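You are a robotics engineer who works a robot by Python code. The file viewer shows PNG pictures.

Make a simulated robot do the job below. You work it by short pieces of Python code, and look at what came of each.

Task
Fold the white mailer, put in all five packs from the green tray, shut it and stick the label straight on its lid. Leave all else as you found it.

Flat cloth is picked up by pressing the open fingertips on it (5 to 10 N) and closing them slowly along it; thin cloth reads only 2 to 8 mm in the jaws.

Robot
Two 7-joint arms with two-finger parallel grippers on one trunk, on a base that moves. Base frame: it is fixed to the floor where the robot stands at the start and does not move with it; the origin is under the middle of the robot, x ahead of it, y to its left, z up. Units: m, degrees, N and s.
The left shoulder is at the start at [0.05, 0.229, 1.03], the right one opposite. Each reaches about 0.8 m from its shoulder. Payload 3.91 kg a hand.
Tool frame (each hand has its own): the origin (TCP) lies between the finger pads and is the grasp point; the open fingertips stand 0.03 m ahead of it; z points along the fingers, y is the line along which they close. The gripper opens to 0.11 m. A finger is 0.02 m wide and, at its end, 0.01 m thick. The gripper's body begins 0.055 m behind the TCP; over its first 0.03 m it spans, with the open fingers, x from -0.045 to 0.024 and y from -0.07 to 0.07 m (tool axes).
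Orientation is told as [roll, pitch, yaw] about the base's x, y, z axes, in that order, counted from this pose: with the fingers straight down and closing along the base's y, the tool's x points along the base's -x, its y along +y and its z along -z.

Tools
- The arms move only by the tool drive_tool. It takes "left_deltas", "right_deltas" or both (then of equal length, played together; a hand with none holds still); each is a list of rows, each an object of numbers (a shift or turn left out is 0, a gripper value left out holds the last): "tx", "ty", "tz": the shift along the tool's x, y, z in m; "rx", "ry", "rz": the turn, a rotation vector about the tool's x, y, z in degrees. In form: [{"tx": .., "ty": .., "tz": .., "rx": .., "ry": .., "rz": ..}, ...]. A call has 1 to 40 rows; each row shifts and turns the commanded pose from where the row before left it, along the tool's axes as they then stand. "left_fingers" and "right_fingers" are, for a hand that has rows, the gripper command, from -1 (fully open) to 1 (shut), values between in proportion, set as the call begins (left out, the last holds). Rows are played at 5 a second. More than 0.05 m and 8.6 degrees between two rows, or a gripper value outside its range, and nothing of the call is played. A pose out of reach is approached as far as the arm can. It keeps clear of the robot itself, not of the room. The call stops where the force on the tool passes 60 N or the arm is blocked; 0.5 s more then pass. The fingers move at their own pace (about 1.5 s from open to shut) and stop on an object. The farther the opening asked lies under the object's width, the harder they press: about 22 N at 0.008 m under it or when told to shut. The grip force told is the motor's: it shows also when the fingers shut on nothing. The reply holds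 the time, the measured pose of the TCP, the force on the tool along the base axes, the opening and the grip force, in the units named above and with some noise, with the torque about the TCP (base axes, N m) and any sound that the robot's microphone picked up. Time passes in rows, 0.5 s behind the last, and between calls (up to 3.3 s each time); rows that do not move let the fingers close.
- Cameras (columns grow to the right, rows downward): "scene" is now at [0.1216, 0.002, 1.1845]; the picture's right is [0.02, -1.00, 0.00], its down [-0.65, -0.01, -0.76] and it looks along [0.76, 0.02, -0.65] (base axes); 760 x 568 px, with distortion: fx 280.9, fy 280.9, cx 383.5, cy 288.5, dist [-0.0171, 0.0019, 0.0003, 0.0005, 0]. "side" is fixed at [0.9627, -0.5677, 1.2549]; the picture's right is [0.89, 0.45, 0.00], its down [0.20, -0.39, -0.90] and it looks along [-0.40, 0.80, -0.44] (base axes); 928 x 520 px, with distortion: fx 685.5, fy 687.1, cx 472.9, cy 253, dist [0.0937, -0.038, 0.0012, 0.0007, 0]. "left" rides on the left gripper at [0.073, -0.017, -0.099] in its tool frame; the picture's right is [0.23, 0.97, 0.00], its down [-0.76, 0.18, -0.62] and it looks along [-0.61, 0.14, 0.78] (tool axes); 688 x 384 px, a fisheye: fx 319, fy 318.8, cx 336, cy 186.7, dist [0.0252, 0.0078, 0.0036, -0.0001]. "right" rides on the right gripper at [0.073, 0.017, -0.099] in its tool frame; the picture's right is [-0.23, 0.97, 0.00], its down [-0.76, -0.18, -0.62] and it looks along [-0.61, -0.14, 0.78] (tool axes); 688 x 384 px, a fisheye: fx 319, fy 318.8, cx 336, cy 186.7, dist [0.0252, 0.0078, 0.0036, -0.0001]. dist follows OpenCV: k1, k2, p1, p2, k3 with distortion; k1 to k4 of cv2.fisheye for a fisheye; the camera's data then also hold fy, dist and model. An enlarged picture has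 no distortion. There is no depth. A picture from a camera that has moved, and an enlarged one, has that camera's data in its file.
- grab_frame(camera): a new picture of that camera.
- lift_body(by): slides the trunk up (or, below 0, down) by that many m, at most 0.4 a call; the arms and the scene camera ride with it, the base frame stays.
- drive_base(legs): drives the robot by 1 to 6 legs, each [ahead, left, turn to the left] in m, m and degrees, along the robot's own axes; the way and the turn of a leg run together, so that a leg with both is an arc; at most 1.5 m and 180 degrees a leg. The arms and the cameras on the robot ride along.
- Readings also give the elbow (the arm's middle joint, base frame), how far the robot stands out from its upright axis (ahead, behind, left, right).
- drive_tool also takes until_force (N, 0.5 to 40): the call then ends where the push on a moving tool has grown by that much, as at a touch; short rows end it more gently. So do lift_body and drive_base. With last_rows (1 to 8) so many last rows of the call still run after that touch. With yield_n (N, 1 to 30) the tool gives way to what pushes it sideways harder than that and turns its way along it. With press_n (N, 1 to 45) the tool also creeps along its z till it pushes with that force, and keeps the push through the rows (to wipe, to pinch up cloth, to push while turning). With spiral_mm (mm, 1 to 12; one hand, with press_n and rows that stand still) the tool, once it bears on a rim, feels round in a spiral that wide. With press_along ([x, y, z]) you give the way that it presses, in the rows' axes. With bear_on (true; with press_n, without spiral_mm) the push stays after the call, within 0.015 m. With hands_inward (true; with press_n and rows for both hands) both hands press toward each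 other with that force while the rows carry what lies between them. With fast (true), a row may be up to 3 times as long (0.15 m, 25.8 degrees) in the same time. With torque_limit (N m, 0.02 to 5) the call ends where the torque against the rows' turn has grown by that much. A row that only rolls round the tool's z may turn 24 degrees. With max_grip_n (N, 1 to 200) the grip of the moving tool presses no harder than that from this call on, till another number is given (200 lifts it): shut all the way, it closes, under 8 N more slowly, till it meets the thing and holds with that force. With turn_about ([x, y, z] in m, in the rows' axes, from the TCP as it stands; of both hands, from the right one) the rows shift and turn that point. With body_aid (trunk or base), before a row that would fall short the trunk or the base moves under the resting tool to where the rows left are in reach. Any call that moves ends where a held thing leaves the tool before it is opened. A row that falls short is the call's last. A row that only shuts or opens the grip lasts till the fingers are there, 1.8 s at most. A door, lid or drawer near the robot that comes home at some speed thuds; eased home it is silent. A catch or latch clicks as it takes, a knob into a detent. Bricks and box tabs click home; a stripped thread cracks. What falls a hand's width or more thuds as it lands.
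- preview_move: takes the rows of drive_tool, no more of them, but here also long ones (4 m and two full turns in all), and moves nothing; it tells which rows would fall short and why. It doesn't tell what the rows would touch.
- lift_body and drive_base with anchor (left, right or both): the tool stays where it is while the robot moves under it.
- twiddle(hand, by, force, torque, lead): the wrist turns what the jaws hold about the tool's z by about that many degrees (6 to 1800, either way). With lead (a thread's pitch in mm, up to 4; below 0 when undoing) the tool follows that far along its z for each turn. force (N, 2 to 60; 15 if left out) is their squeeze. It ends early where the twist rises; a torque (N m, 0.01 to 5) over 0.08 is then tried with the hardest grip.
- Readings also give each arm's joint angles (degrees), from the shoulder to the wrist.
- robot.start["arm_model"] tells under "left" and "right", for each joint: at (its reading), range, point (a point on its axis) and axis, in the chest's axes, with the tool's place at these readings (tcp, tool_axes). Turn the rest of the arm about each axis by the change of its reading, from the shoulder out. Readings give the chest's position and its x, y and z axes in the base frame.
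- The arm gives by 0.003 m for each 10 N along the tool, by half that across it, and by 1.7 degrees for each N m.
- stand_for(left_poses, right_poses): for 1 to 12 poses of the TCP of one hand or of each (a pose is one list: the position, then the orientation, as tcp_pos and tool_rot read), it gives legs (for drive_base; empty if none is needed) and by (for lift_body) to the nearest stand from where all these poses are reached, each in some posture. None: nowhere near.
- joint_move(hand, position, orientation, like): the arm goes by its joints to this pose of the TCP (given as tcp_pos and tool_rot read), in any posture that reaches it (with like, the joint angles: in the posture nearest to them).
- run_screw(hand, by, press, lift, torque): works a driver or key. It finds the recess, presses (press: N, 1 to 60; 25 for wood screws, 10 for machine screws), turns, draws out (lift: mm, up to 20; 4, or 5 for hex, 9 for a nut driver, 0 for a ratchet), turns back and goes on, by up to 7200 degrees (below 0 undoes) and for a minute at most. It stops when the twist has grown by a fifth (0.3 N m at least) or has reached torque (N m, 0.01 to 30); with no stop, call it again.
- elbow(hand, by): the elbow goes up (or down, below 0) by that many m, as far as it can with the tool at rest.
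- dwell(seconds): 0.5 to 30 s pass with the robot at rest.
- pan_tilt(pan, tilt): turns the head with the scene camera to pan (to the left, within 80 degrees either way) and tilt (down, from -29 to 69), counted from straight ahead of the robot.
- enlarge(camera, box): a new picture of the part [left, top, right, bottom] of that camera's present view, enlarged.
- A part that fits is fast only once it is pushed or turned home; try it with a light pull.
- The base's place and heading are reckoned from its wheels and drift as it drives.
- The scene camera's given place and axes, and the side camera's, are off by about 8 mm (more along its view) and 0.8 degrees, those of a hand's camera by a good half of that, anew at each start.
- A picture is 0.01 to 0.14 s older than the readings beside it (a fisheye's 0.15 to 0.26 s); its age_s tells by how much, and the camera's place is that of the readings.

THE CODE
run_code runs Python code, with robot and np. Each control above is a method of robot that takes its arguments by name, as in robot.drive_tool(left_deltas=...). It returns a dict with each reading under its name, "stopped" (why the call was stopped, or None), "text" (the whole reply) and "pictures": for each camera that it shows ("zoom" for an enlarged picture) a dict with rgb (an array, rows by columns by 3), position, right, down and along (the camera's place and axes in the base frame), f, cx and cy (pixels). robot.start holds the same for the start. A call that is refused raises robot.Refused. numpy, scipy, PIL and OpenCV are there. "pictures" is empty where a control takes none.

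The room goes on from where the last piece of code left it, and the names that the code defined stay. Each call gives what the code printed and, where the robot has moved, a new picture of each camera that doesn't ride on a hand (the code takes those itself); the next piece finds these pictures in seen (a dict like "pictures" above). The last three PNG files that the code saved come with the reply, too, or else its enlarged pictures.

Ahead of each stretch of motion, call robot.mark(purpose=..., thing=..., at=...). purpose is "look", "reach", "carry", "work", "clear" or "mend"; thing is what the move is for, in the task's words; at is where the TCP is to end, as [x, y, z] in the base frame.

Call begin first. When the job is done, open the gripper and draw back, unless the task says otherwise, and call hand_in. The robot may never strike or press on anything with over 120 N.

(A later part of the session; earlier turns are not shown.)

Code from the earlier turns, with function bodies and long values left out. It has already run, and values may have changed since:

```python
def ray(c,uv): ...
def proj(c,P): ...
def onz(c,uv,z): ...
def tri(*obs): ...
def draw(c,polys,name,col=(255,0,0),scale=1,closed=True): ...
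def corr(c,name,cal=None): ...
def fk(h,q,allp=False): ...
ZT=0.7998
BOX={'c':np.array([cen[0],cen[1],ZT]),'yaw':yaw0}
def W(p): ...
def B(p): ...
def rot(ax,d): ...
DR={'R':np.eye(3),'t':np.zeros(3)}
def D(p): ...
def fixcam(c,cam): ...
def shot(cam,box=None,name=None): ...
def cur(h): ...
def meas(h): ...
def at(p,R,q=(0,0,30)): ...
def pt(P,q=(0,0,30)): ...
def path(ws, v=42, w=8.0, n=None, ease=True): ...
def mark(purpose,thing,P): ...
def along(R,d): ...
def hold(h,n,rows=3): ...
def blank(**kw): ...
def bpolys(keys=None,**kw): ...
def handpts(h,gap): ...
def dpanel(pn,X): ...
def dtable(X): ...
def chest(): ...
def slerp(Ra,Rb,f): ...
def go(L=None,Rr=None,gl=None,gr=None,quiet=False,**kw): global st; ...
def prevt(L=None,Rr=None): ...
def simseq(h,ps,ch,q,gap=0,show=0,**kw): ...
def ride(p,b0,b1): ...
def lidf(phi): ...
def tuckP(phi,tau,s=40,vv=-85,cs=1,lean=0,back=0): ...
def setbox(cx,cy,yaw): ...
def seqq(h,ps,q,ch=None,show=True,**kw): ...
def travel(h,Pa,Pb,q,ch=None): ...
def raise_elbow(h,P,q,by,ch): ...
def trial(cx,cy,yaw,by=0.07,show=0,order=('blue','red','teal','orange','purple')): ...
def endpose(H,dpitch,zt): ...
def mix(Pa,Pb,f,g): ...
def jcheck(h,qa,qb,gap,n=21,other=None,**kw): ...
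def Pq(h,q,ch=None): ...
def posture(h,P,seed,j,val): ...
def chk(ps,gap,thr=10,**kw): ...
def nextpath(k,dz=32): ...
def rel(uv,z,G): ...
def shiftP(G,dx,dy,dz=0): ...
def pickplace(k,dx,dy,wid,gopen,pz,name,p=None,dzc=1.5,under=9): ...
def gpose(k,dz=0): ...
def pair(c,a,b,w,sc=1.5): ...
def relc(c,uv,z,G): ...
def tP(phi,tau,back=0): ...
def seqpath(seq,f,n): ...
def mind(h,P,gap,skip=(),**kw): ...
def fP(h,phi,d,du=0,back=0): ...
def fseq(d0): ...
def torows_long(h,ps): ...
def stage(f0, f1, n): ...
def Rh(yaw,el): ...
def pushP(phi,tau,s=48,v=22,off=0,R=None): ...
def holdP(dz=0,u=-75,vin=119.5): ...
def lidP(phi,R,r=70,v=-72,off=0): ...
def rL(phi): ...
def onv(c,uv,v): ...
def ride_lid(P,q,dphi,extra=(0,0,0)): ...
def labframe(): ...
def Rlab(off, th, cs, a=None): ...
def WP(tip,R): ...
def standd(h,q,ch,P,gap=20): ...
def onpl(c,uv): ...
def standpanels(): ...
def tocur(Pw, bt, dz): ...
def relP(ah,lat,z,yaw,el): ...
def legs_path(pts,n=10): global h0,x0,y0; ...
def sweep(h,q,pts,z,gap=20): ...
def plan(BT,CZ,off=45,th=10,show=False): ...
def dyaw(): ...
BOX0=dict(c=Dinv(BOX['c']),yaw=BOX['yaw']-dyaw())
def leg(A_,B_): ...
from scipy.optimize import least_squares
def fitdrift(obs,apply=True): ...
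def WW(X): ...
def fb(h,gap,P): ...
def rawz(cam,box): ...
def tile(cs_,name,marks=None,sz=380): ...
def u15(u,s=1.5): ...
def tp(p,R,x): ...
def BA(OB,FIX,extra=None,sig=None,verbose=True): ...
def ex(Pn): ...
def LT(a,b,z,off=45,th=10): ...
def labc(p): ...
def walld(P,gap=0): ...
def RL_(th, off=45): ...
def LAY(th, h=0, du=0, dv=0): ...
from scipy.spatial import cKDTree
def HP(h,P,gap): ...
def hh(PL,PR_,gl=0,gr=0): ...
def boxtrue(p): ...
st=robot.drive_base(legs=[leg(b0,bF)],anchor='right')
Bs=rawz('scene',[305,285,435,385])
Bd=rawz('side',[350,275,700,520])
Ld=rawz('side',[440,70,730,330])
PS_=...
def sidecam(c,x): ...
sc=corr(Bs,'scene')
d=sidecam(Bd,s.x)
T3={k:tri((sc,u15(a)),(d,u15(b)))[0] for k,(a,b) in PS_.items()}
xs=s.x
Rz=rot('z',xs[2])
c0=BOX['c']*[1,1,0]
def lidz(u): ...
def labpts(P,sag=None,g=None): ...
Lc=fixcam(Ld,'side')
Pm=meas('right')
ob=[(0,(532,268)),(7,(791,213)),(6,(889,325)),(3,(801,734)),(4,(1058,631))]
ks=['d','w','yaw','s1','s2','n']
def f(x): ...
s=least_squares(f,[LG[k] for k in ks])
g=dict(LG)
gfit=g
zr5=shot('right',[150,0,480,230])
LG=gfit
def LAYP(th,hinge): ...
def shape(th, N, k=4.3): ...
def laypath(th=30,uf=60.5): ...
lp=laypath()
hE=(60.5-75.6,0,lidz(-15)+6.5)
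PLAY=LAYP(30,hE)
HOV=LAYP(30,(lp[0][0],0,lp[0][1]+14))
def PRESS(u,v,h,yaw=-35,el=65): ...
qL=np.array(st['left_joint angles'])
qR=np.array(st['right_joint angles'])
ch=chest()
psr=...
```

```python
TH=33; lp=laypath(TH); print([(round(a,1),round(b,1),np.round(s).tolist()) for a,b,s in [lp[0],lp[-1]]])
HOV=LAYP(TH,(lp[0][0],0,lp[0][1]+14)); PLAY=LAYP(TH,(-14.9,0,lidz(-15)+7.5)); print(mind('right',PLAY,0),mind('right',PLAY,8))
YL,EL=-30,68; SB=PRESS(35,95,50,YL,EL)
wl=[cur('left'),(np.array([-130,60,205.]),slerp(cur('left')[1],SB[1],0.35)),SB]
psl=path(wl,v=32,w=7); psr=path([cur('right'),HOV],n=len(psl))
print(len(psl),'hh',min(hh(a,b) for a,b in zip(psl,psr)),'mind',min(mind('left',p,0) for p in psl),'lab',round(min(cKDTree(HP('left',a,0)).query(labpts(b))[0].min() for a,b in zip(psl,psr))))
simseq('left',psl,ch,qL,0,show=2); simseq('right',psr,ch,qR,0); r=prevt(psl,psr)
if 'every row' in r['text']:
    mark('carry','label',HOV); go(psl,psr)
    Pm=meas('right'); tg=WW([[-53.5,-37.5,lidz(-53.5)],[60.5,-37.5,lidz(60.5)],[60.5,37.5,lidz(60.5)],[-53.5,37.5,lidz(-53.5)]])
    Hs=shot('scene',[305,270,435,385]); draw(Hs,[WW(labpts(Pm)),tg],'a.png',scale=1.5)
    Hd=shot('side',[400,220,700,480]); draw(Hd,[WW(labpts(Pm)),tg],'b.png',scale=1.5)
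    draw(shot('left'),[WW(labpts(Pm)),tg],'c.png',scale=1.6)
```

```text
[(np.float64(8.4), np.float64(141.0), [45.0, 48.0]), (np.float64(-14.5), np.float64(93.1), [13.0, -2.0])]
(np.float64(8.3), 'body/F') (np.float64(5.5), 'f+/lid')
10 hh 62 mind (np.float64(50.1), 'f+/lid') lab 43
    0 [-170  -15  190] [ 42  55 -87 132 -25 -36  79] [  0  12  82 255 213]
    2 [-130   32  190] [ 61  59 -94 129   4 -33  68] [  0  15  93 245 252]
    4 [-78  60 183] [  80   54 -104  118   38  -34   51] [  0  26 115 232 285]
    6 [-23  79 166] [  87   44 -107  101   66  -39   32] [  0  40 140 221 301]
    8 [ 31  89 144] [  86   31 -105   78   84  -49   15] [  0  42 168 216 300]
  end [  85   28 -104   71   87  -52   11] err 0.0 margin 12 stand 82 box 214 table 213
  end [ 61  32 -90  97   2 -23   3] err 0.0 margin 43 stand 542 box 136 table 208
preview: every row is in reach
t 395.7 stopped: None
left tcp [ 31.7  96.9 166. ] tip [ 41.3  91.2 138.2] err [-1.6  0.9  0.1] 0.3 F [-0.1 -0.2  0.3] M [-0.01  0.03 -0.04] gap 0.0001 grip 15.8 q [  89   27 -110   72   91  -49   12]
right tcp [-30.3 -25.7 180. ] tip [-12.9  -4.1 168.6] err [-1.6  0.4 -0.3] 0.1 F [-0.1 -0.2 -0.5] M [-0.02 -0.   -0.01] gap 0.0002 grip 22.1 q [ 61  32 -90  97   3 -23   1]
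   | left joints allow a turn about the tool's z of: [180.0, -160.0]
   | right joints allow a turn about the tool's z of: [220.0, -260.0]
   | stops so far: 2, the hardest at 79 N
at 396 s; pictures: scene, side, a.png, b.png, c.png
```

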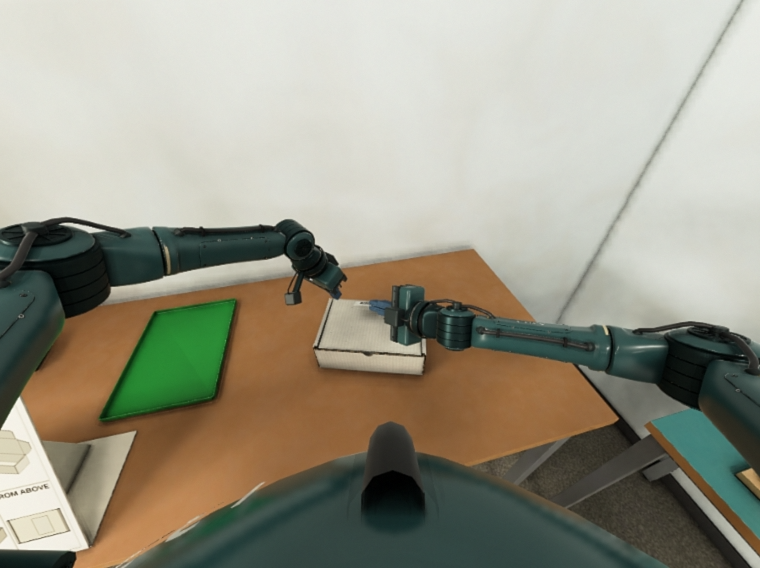

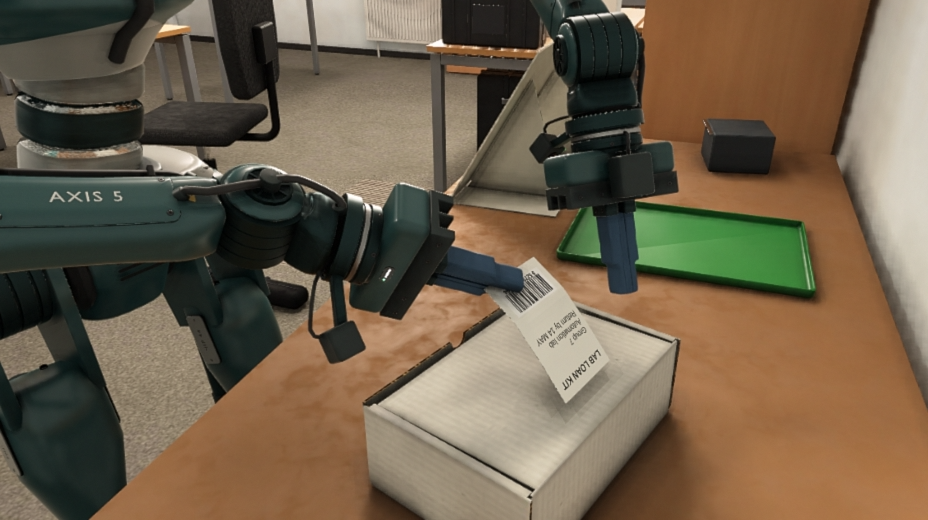

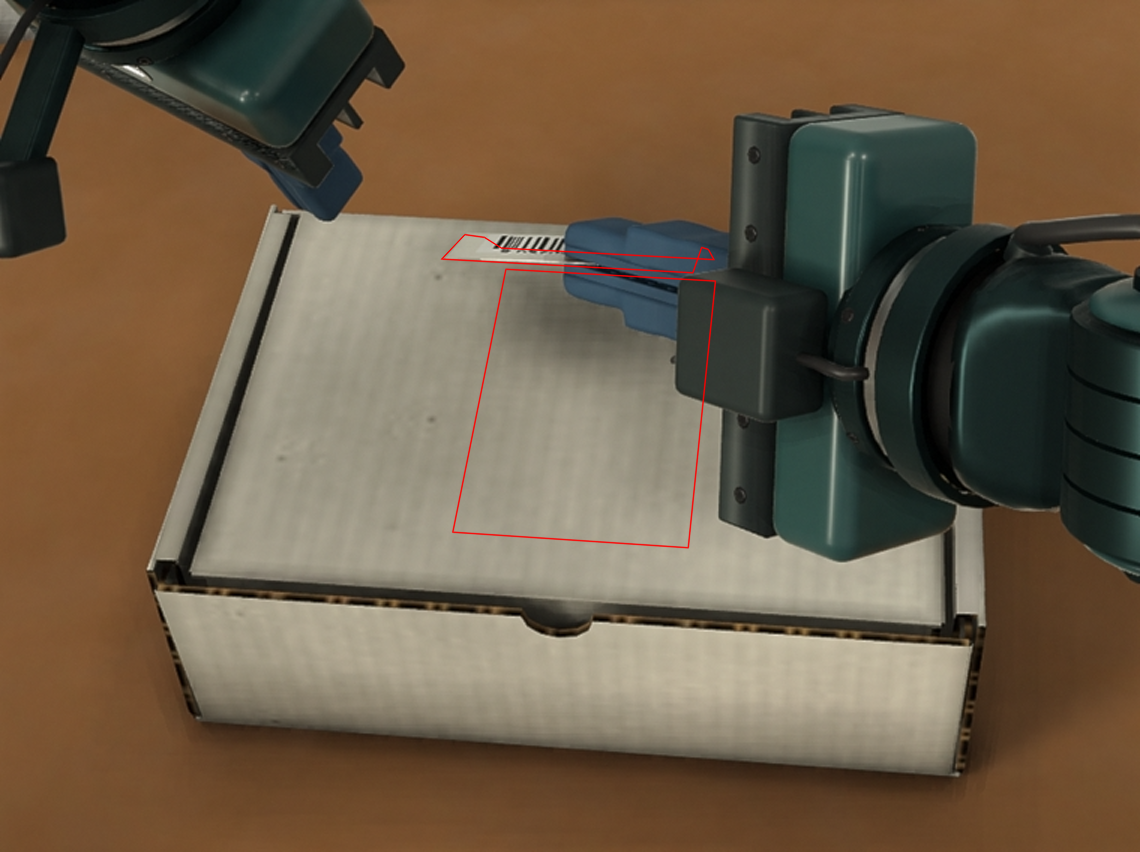

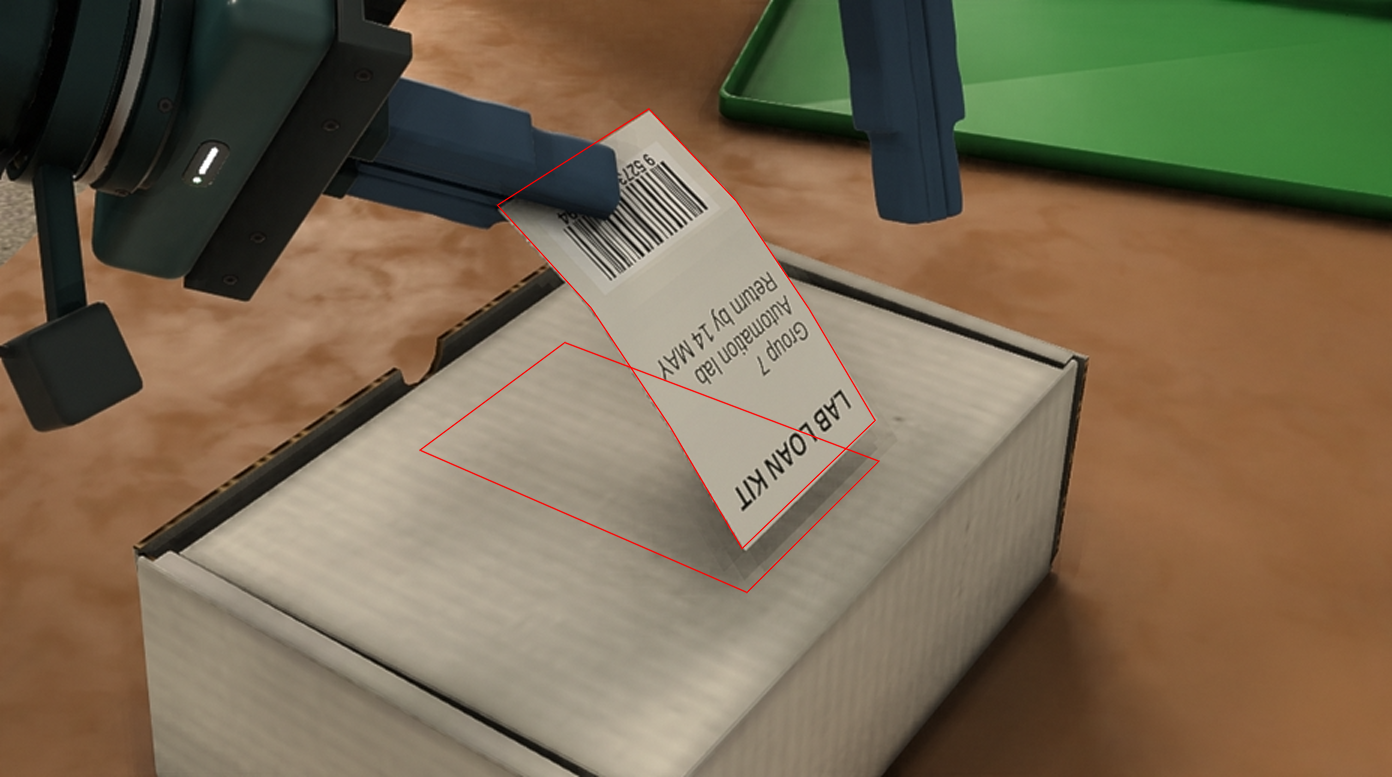

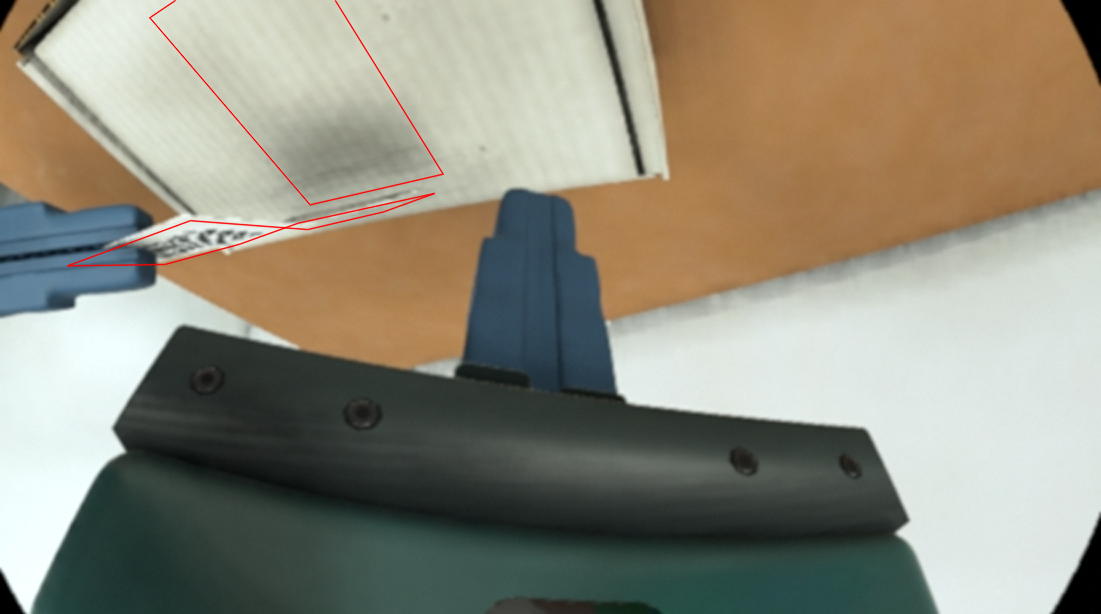

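```python
ws=[cur('right')]+[LAYP(TH,(a,0,b)) for a,b,s in lp[::8]]+[PLAY]
ps=path(ws,v=5.0)
bl=blank(); print(len(ps),[ (nm,round(min(dpanel(pn,X@PLAY[1].T+PLAY[0]).min() for pn in bl.values()),1)) for nm,X in handpts('right',0).items()], 'table',dtable(HP('right',PLAY,0)).min().round())
mark('carry','label',PLAY)
go(None,ps,until_force=8)
Pm=meas('right')
Hs=shot('scene',[305,270,435,385]); draw(Hs,[tg],'a.png',scale=1.5)
Hd=shot('side',[340,260,700,500]); draw(Hd,[tg],'b.png',scale=1.5)
draw(shot('left',[60,0,380,200]),[tg],'c.png',scale=1.3)
```

```text
16 [('f-', np.float64(17.2)), ('f+', np.float64(8.9)), ('body', np.float64(8.3)), ('wrist', np.float64(44.8)), ('cam', np.float64(10.7))] table 76.0
t 399.3 stopped: None
left tcp [ 31.7  96.9 166. ] tip [ 41.4  91.2 138.2] err [-1.6  0.9  0.1] 0.3 F [ 0.5  0.5 -0.2] M [ 0.01 -0.02  0.01] gap 0.0001 grip 15.7 q [  88   27 -110   72   91  -48   12]
right tcp [-52.  -26.6 115.5] tip [-34.7  -5.  104.1] err [-0.  -0.5  0.1] 0.2 F [-1.5  0.3  0.6] M [-0.01 -0.   -0.02] gap 0.0002 grip 22.0 q [ 48  30 -85  92 -10 -20   4]
   | right joints allow a turn about the tool's z of: [210.0, -250.0]
   | stops so far: 2, the hardest at 79 N
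at 399 s; pictures: scene, side, a.png, b.png, c.png
```

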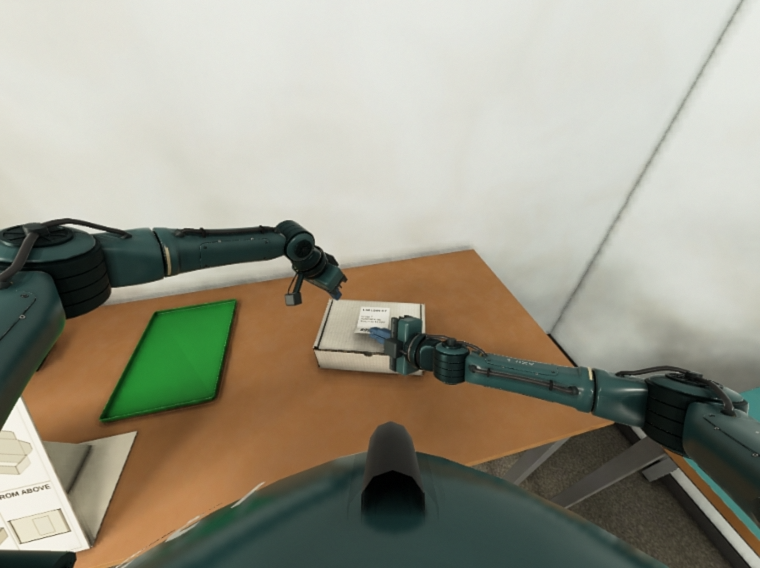

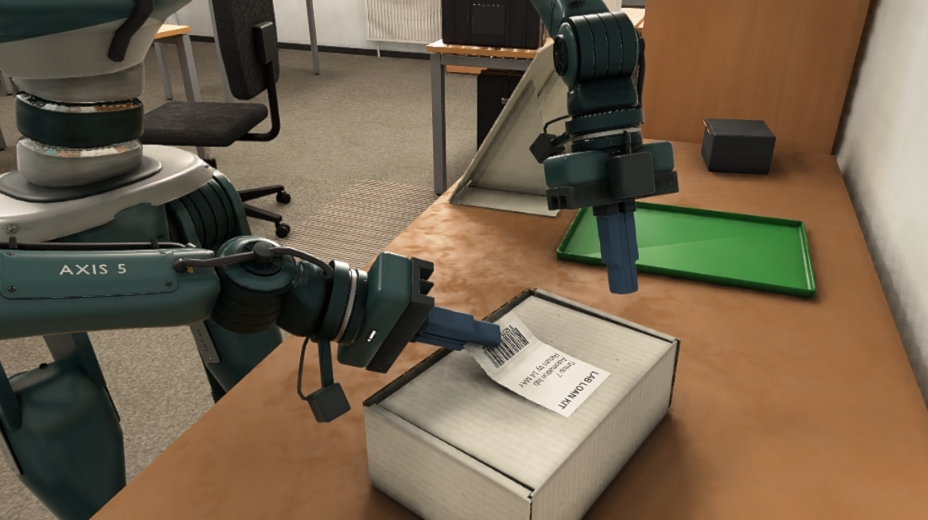

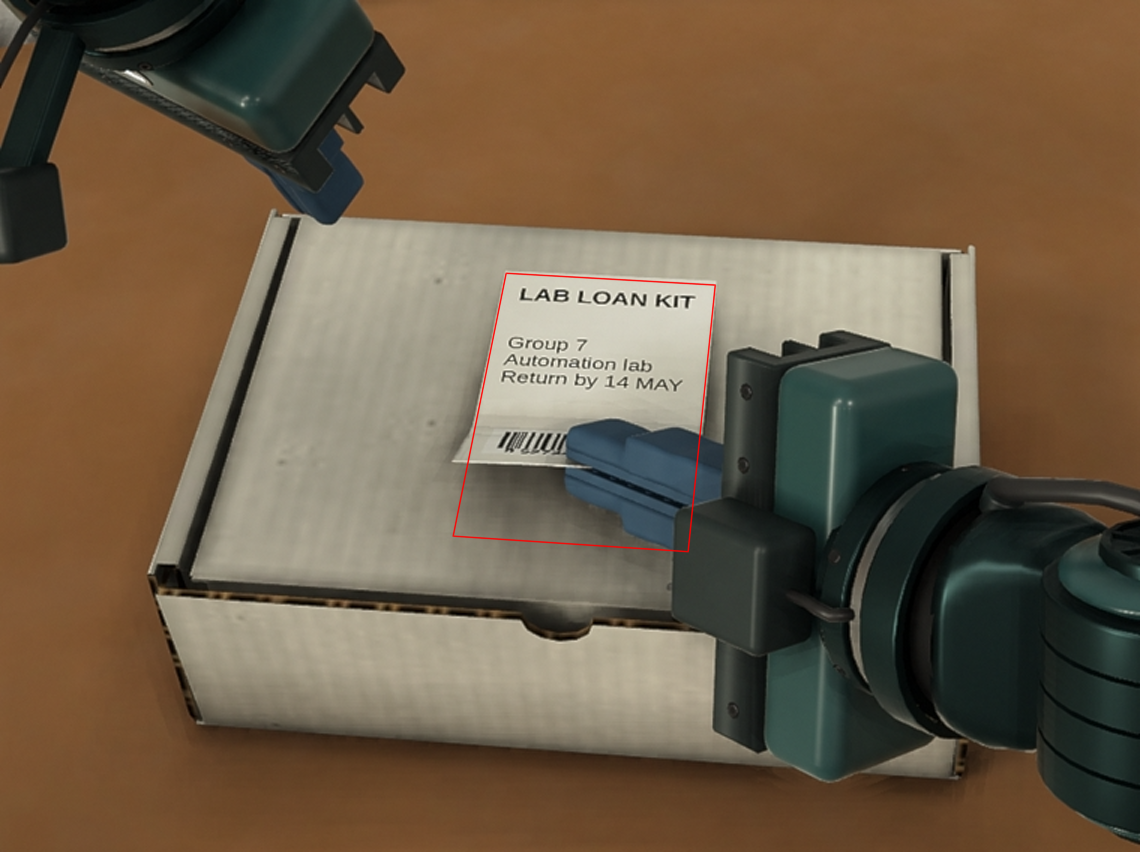

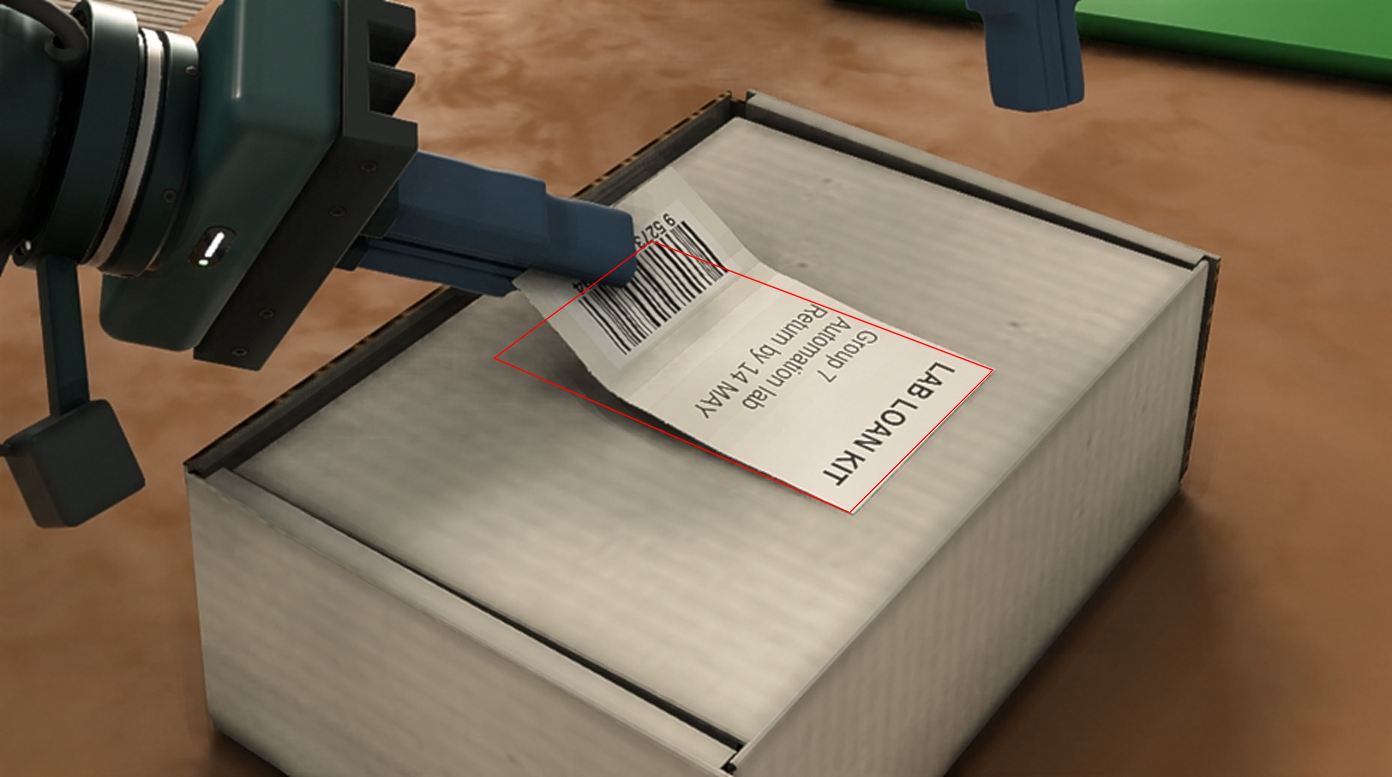

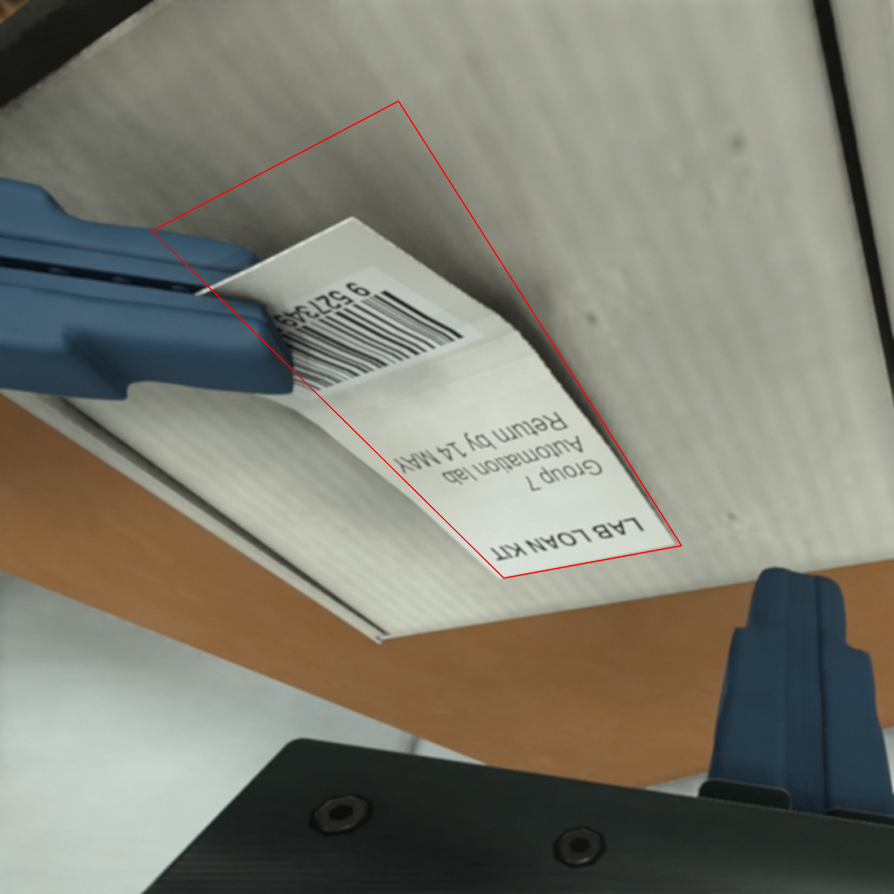

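```python
P1_=PRESS(43,0,4,YL,EL)
ps=path([cur('left'),PRESS(42,30,32,YL,EL),PRESS(43,2,14,YL,EL),P1_],v=20)
print(len(ps),min(hh(p,cur('right')) for p in ps)); simseq('left',ps,chest(),np.array(st['left_joint angles']),0)
mark('reach','label',P1_); go(ps,None)
mark('work','label',PRESS(43,0,0,YL,EL)); hold('left',9,rows=5)
print('low point',np.round(pt(meas('left'))-(pt(PRESS(0,0,0,YL,EL))-[0,0,lidz(0)]),1))
Hd=shot('side',[340,260,700,500]); draw(Hd,[tg],'b.png',scale=1.5)
```

```text
7 38
  end [  83   11 -111   59   88  -46   18] err 0.0 margin 34 stand 195 box 169 table 252
t 401.2 stopped: None
left tcp [ 41.2  -0.6 120.6] tip [50.9 -6.3 92.8] err [-0.1 -1.6  0.4] 0.2 F [ 1.2 -0.3  0.4] M [0.01 0.02 0.02] gap 0.0001 grip 15.9 q [  83   11 -110   60   88  -46   18]
right tcp [-52.  -26.6 115.9] tip [-34.7  -5.  104.5] err [-0.  -0.5  0.5] 0.2 F [-1.4 -0.7 -0.1] M [ 0.02 -0.02  0.01] gap 0.0002 grip 21.3 q [ 48  30 -85  92 -10 -20   4]
   | left joints allow a turn about the tool's z of: [190.0, -150.0]
   | stops so far: 2, the hardest at 79 N
t 402.3 stopped: None
left tcp [ 40.3   0.6 117.3] tip [50.1 -5.1 89.5] err [-1.  -0.3 -2.9] 0.4 F [-2.5  1.4  9.6] M [0.05 0.07 0.  ] gap 0.0001 grip 15.8 q [  82   11 -110   59   87  -46   18]
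right tcp [-53.4 -27.5 114.5] tip [-35.9  -5.9 103.1] err [-1.4 -1.4 -0.9] 0.2 F [ 2.3 -0.4  0. ] M [-0.05  0.   -0.04] gap 0.0002 grip 21.9 q [ 48  30 -85  92 -10 -20   4]
   | left_mean force: [-1.28, 1.46, 5.13]
   | left_still pressing with: 9
   | right_mean force: [0.53, -0.25, 0.0]
   | left joints allow a turn about the tool's z of: [190.0, -150.0]
   | stops so far: 2, the hardest at 79 N
low point [42.1 -0.4 85.8]
at 402 s; pictures: scene, side, b.png
```

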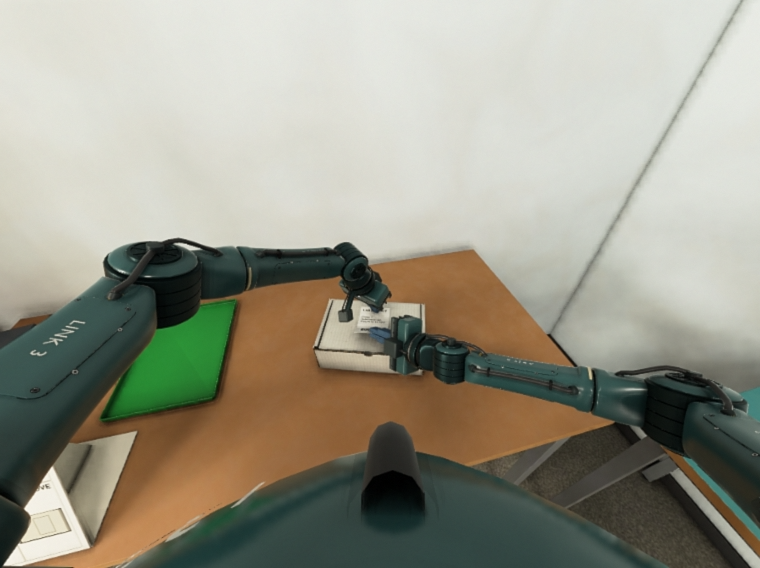

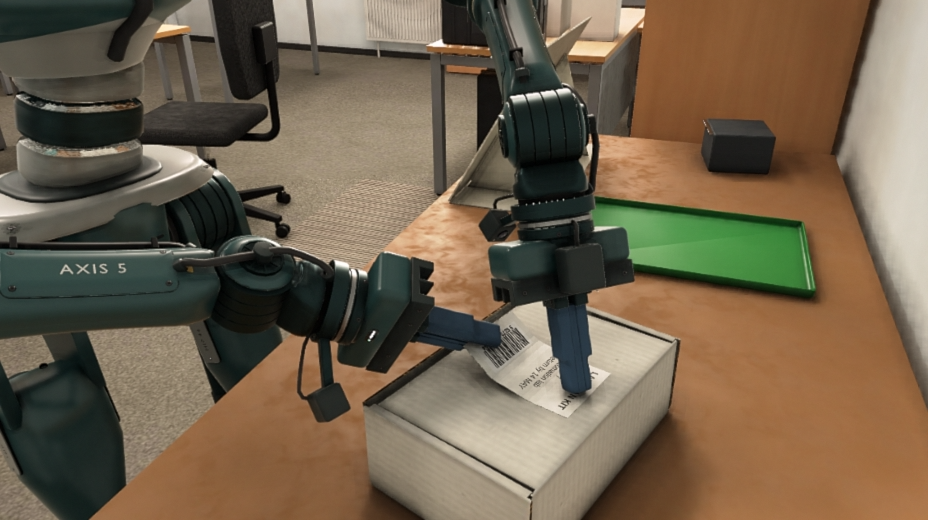

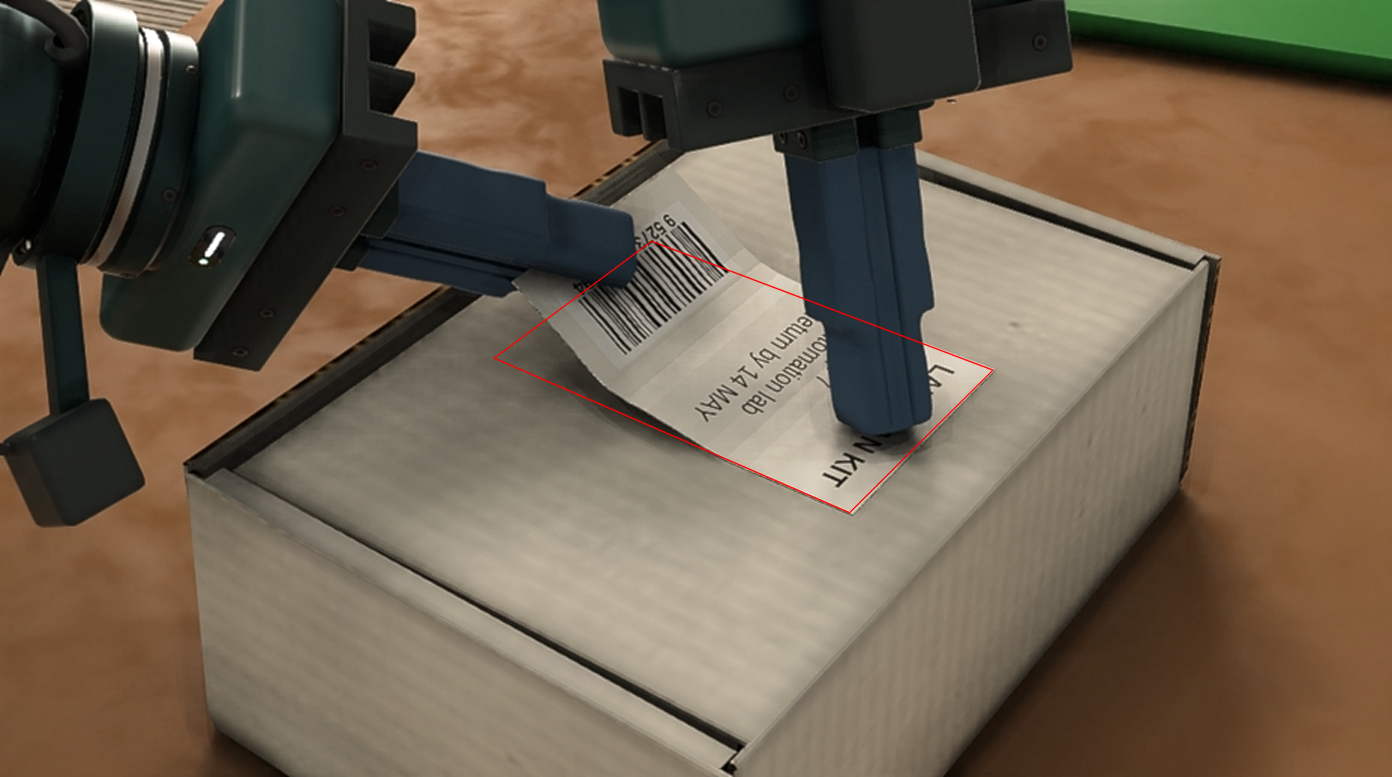

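```python
Pc=cur('right'); zt=Pc[1][:,2]
W1=(Pc[0]-20*zt+[0,0,1],Pc[1]); W2=(Pc[0]-55*zt+[-6,0,6],Pc[1])
ps=[Pc,Pc]+path([Pc,W1,W2],v=12)
print([mind('right',p,7) for p in ps])
mark('clear','label',W2); go(None,ps,gr=7)
Hd=shot('side',[340,260,700,500]); draw(Hd,[tg],'b.png',scale=1.5)
Hs=shot('scene',[305,270,435,385]); draw(Hs,[tg],'a.png',scale=1.5)
```

```text
[(np.float64(6.0), 'f+/lid'), (np.float64(6.0), 'f+/lid'), (np.float64(8.3), 'f+/lid'), (np.float64(12.7), 'f+/lid'), (np.float64(17.2), 'f+/lid'), (np.float64(21.8), 'f+/lid'), (np.float64(26.5), 'f+/lid'), (np.float64(31.2), 'f+/lid'), (np.float64(33.4), 'f+/lid')]
t 405.5 stopped: None
left tcp [ 40.3   0.6 117.3] tip [50.1 -5.1 89.5] err [-0.9  0.5  2.8] 0.4 F [-1.7  1.1  8.8] M [ 0.02  0.05 -0.02] gap 0.0001 grip 16.0 q [  82   11 -110   59   87  -46   18]
right tcp [-91.8 -66.3 142.7] tip [-74.4 -44.7 131.3] err [-1.8 -0.6  0.5] 0.2 F [-0.5 -0.1 -0.4] M [-0.02  0.03  0.01] gap 0.0068 grip 0.1 q [ 47  40 -85 107 -10 -24   3]
   | left_still pressing with: 9
   | right joints allow a turn about the tool's z of: [230.0, -250.0]
   | stops so far: 2, the hardest at 79 N
at 406 s; pictures: scene, side, b.png, a.png
```

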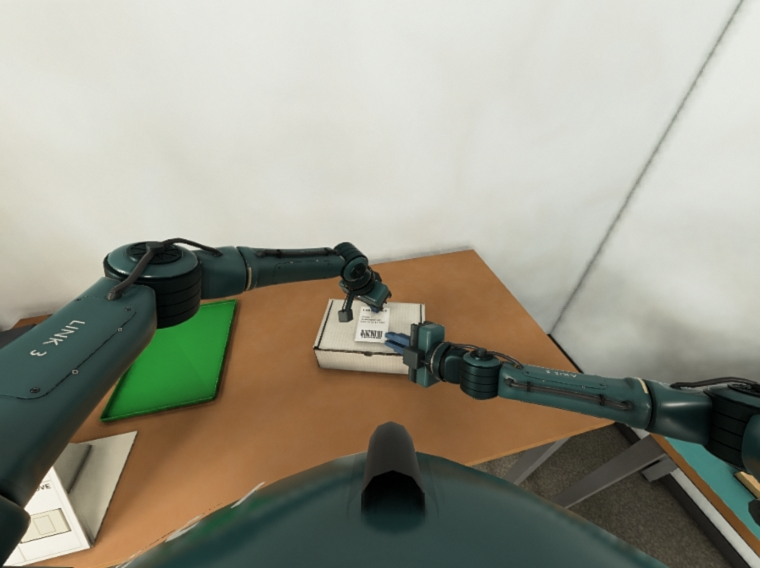

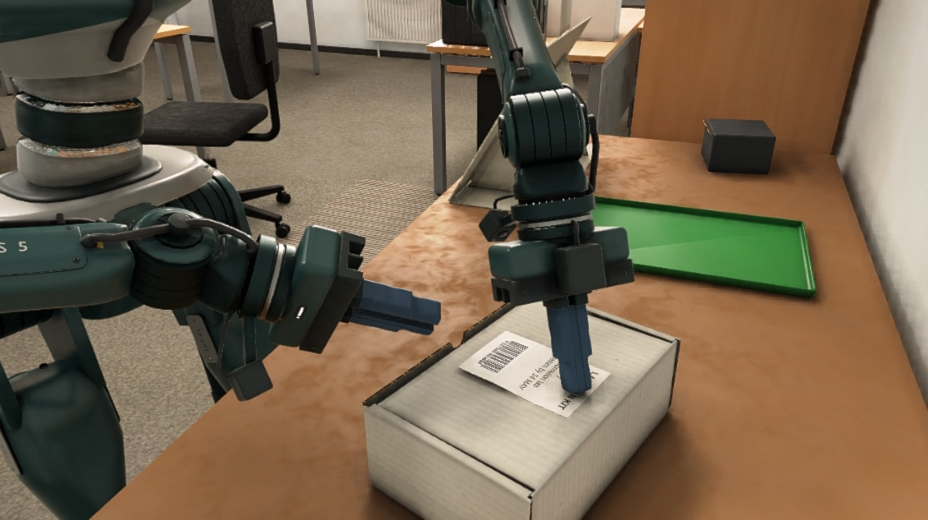

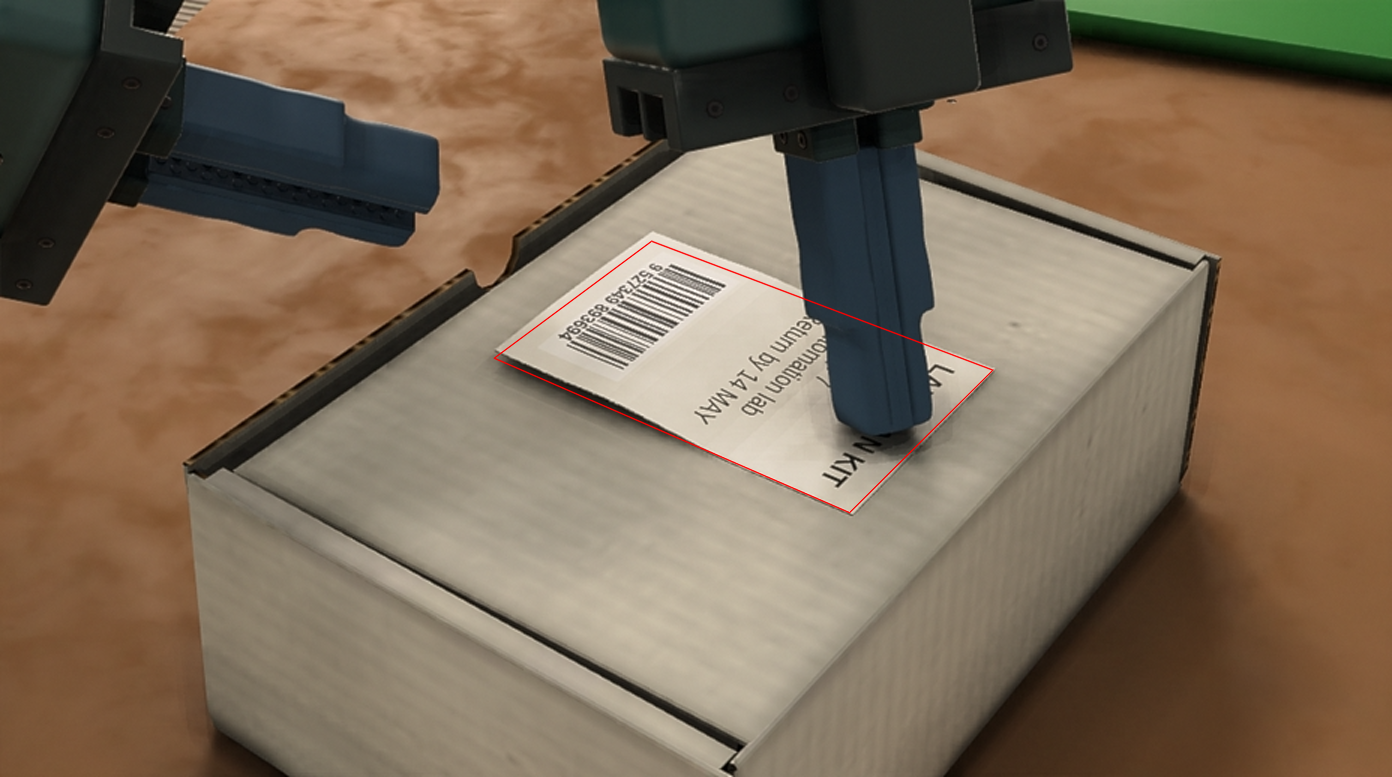

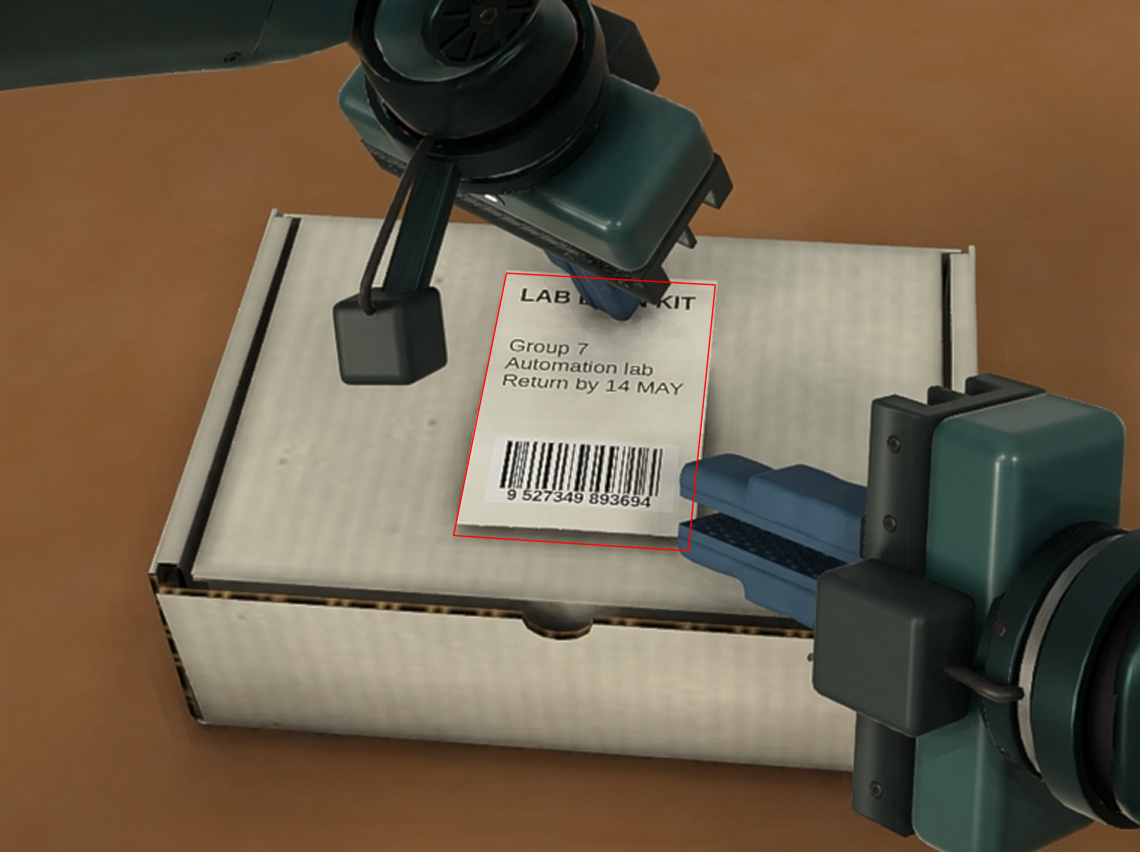

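```python
Pc=cur('right'); RE=at((-170,-190,155),RL_(28,42))
psr=path([Pc,at((-110,-90,145),RL_(32,45)),RE],v=30)
Pl=cur('left'); P2_=PRESS(4,0,4.5,YL,EL)
psl=path([Pl,PRESS(41,0,8,YL,EL),PRESS(24,0,13,YL,EL),PRESS(6,0,10,YL,EL),P2_],n=len(psr))
print(len(psr),[mind('right',p,min(110,7+73*0.2*(i+2)))[0] for i,p in enumerate(psr)],[hh(a,b,0,min(110,7+73*0.2*(i+2))) for i,(a,b) in enumerate(zip(psl,psr))])
print([np.round(pt(p)-(pt(PRESS(0,0,0,YL,EL))-[0,0,lidz(0)]),1).tolist() for p in psl])
simseq('right',psr,chest(),np.array(st['right_joint angles']),110); r=prevt(psl,psr)
```

```text
8 [np.float64(23.7), np.float64(32.5), np.float64(46.1), np.float64(59.5), np.float64(75.7), np.float64(93.9), np.float64(94.4), np.float64(94.5)] [46, 64, 80, 99, 119, 139, 162, 173]
[[42.6, -0.4, 87.0], [39.7, 0.0, 93.6], [32.7, 0.0, 96.0], [25.3, 0.0, 96.9], [17.8, 0.0, 96.6], [10.4, 0.0, 95.3], [4.8, 0.0, 91.1], [4.0, 0.0, 87.8]]
  end [ 20  71 -69 131 -43 -22  23] err 0.0 margin 13 stand 553 box 157 table 174
preview: every row is in reach
at 406 s; pictures: scene, side
```

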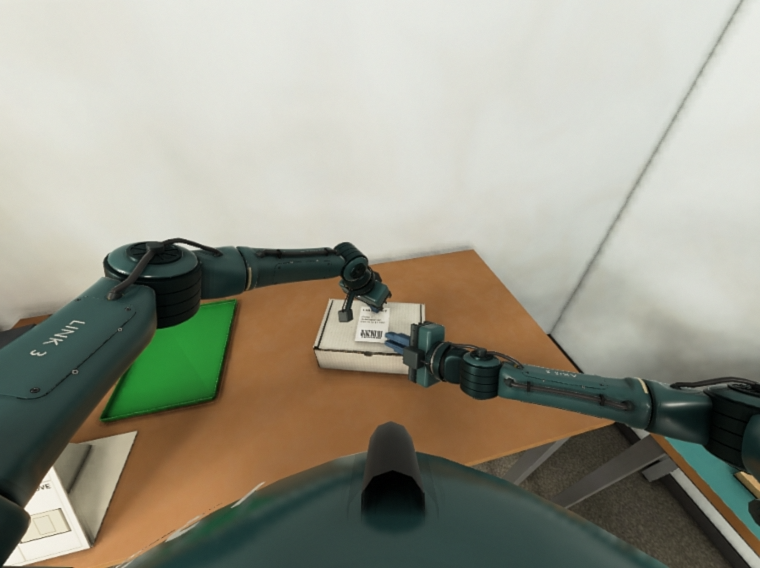

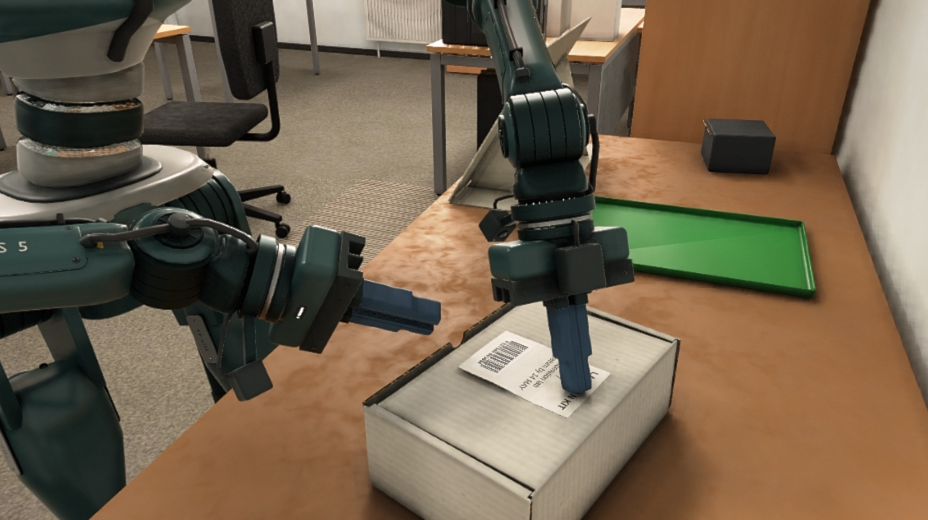

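```python
print(st['right_elbow'])
for tip,th,off in(((-170,-190,155),28,42),((-185,-110,160),28,42),((-185,-110,160),30,30),((-180,-130,160),32,25)):
    RE=at(tip,RL_(th,off)); psr=path([Pc,at((-112,-72,145),RL_(32,43)),RE],v=24)
    q=seqq('right',psr,np.array(st['right_joint angles']),show=False)[-1]; cp,cR=chest()
    print(tip,th,off,len(psr),np.round(q),np.round(fk('right',q,True)[2][3]@cR.T+cp,2),mind('right',RE,110),hh(PRESS(-35,0,0,YL,EL),RE,0,110))
```

```text
[0.4049, -0.4999, 1.0869]
(-170, -190, 155) 28 42 9 [ 22.  71. -72. 131. -44. -23.  24.] [ 0.26 -0.58  1.15] (np.float64(94.5), 'f+/table') 154
(-185, -110, 160) 28 42 7 [ 30.  57. -82. 133. -30. -38.   7.] [ 0.31 -0.55  1.1 ] (np.float64(99.5), 'f+/table') 93
(-185, -110, 160) 30 30 7 [ 33.  49. -86. 136. -24. -60.   1.] [ 0.34 -0.53  1.08] (np.float64(101.2), 'f+/table') 90
(-180, -130, 160) 32 25 8 [ 34.  50. -86. 138. -21. -66.   1.] [ 0.34 -0.53  1.08] (np.float64(102.6), 'f+/table') 102
at 406 s; pictures: none, as the robot has not moved
```

```python
RE=at((-180,-120,168),RL_(30,37)); psr=path([Pc,at((-112,-74,148),RL_(32,43)),RE],v=21)
psl=path([Pl,PRESS(41,0,8,YL,EL),PRESS(24,0,13,YL,EL),PRESS(6,0,10,YL,EL),P2_],n=len(psr))
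cl_=[mind('right',p,min(110,7+73*0.2*(i+2)))[0] for i,p in enumerate(psr)]; h_=[hh(a,b,0,min(110,7+73*0.2*(i+2))) for i,(a,b) in enumerate(zip(psl,psr))]; print(len(psr),cl_,h_)
assert min(cl_)>15 and min(h_)>25
def lowpt(): return np.round(pt(meas('left'))-(pt(PRESS(0,0,0,YL,EL))-[0,0,lidz(0)]),1)
mark('reach','label',P2_); go(psl,psr,gr=110)
mark('work','label',PRESS(4,0,0,YL,EL)); c_=cur('left')
go([c_]*6,None,press_n=11,press_along=along(c_[1],[0,0,-1])); print(lowpt())
Hd=shot('side',[340,260,700,500]); draw(Hd,[],'b.png',scale=1.5)
draw(shot('right'),[tg],'a.png',scale=1.6)
```

```text
8 [np.float64(23.5), np.float64(31.3), np.float64(45.6), np.float64(61.3), np.float64(77.8), np.float64(95.4), np.float64(107.1), np.float64(108.7)] [43, 55, 64, 73, 83, 95, 110, 118]
t 407.7 stopped: None
left tcp [  3.3   0.9 116.1] tip [13.  -4.8 88.3] err [ 1.  -0.1 -3.3] 0.3 F [0.2 0.2 0.1] M [-0.03 -0.02  0.01] gap 0.0001 grip 15.2 q [  84   16 -113   73   80  -45   29]
right tcp [-200.9 -136.1  180.1] tip [-180.1 -118.1  168.1] err [-0.1  2.   0.1] 0.1 F [ 0.4  0.1 -0.4] M [-0.01  0.02 -0.02] gap 0.11 grip 0.0 q [ 34  56 -84 136 -24 -47   4]
   | left joints allow a turn about the tool's z of: [200.0, -150.0]
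   | right joints allow a turn about the tool's z of: [270.0, -220.0]
   | stops so far: 2, the hardest at 79 N
t 409.1 stopped: None
left tcp [  3.4   0.8 116. ] tip [13.2 -5.  88.3] err [ 1.1 -0.2 -3.4] 0.4 F [-2.4  2.  10.2] M [0.07 0.04 0.03] gap 0.0001 grip 16.1 q [  84   16 -112   73   80  -45   29]
right tcp [-202.4 -137.5  180.4] tip [-181.6 -119.5  168.5] err [-1.7  0.5  0.4] 0.2 F [-0.4  0.1  0. ] M [-0.02  0.04 -0.03] gap 0.11 grip 0.0 q [ 34  56 -84 136 -24 -47   4]
   | left_mean force: [-2.15, 1.96, 10.14]
   | right_mean force: [0.1, 0.09, 0.19]
   | left joints allow a turn about the tool's z of: [200.0, -150.0]
   | stops so far: 2, the hardest at 79 N
[ 5.2 -0.3 84.5]
at 409 s; pictures: scene, side, b.png, a.png
```

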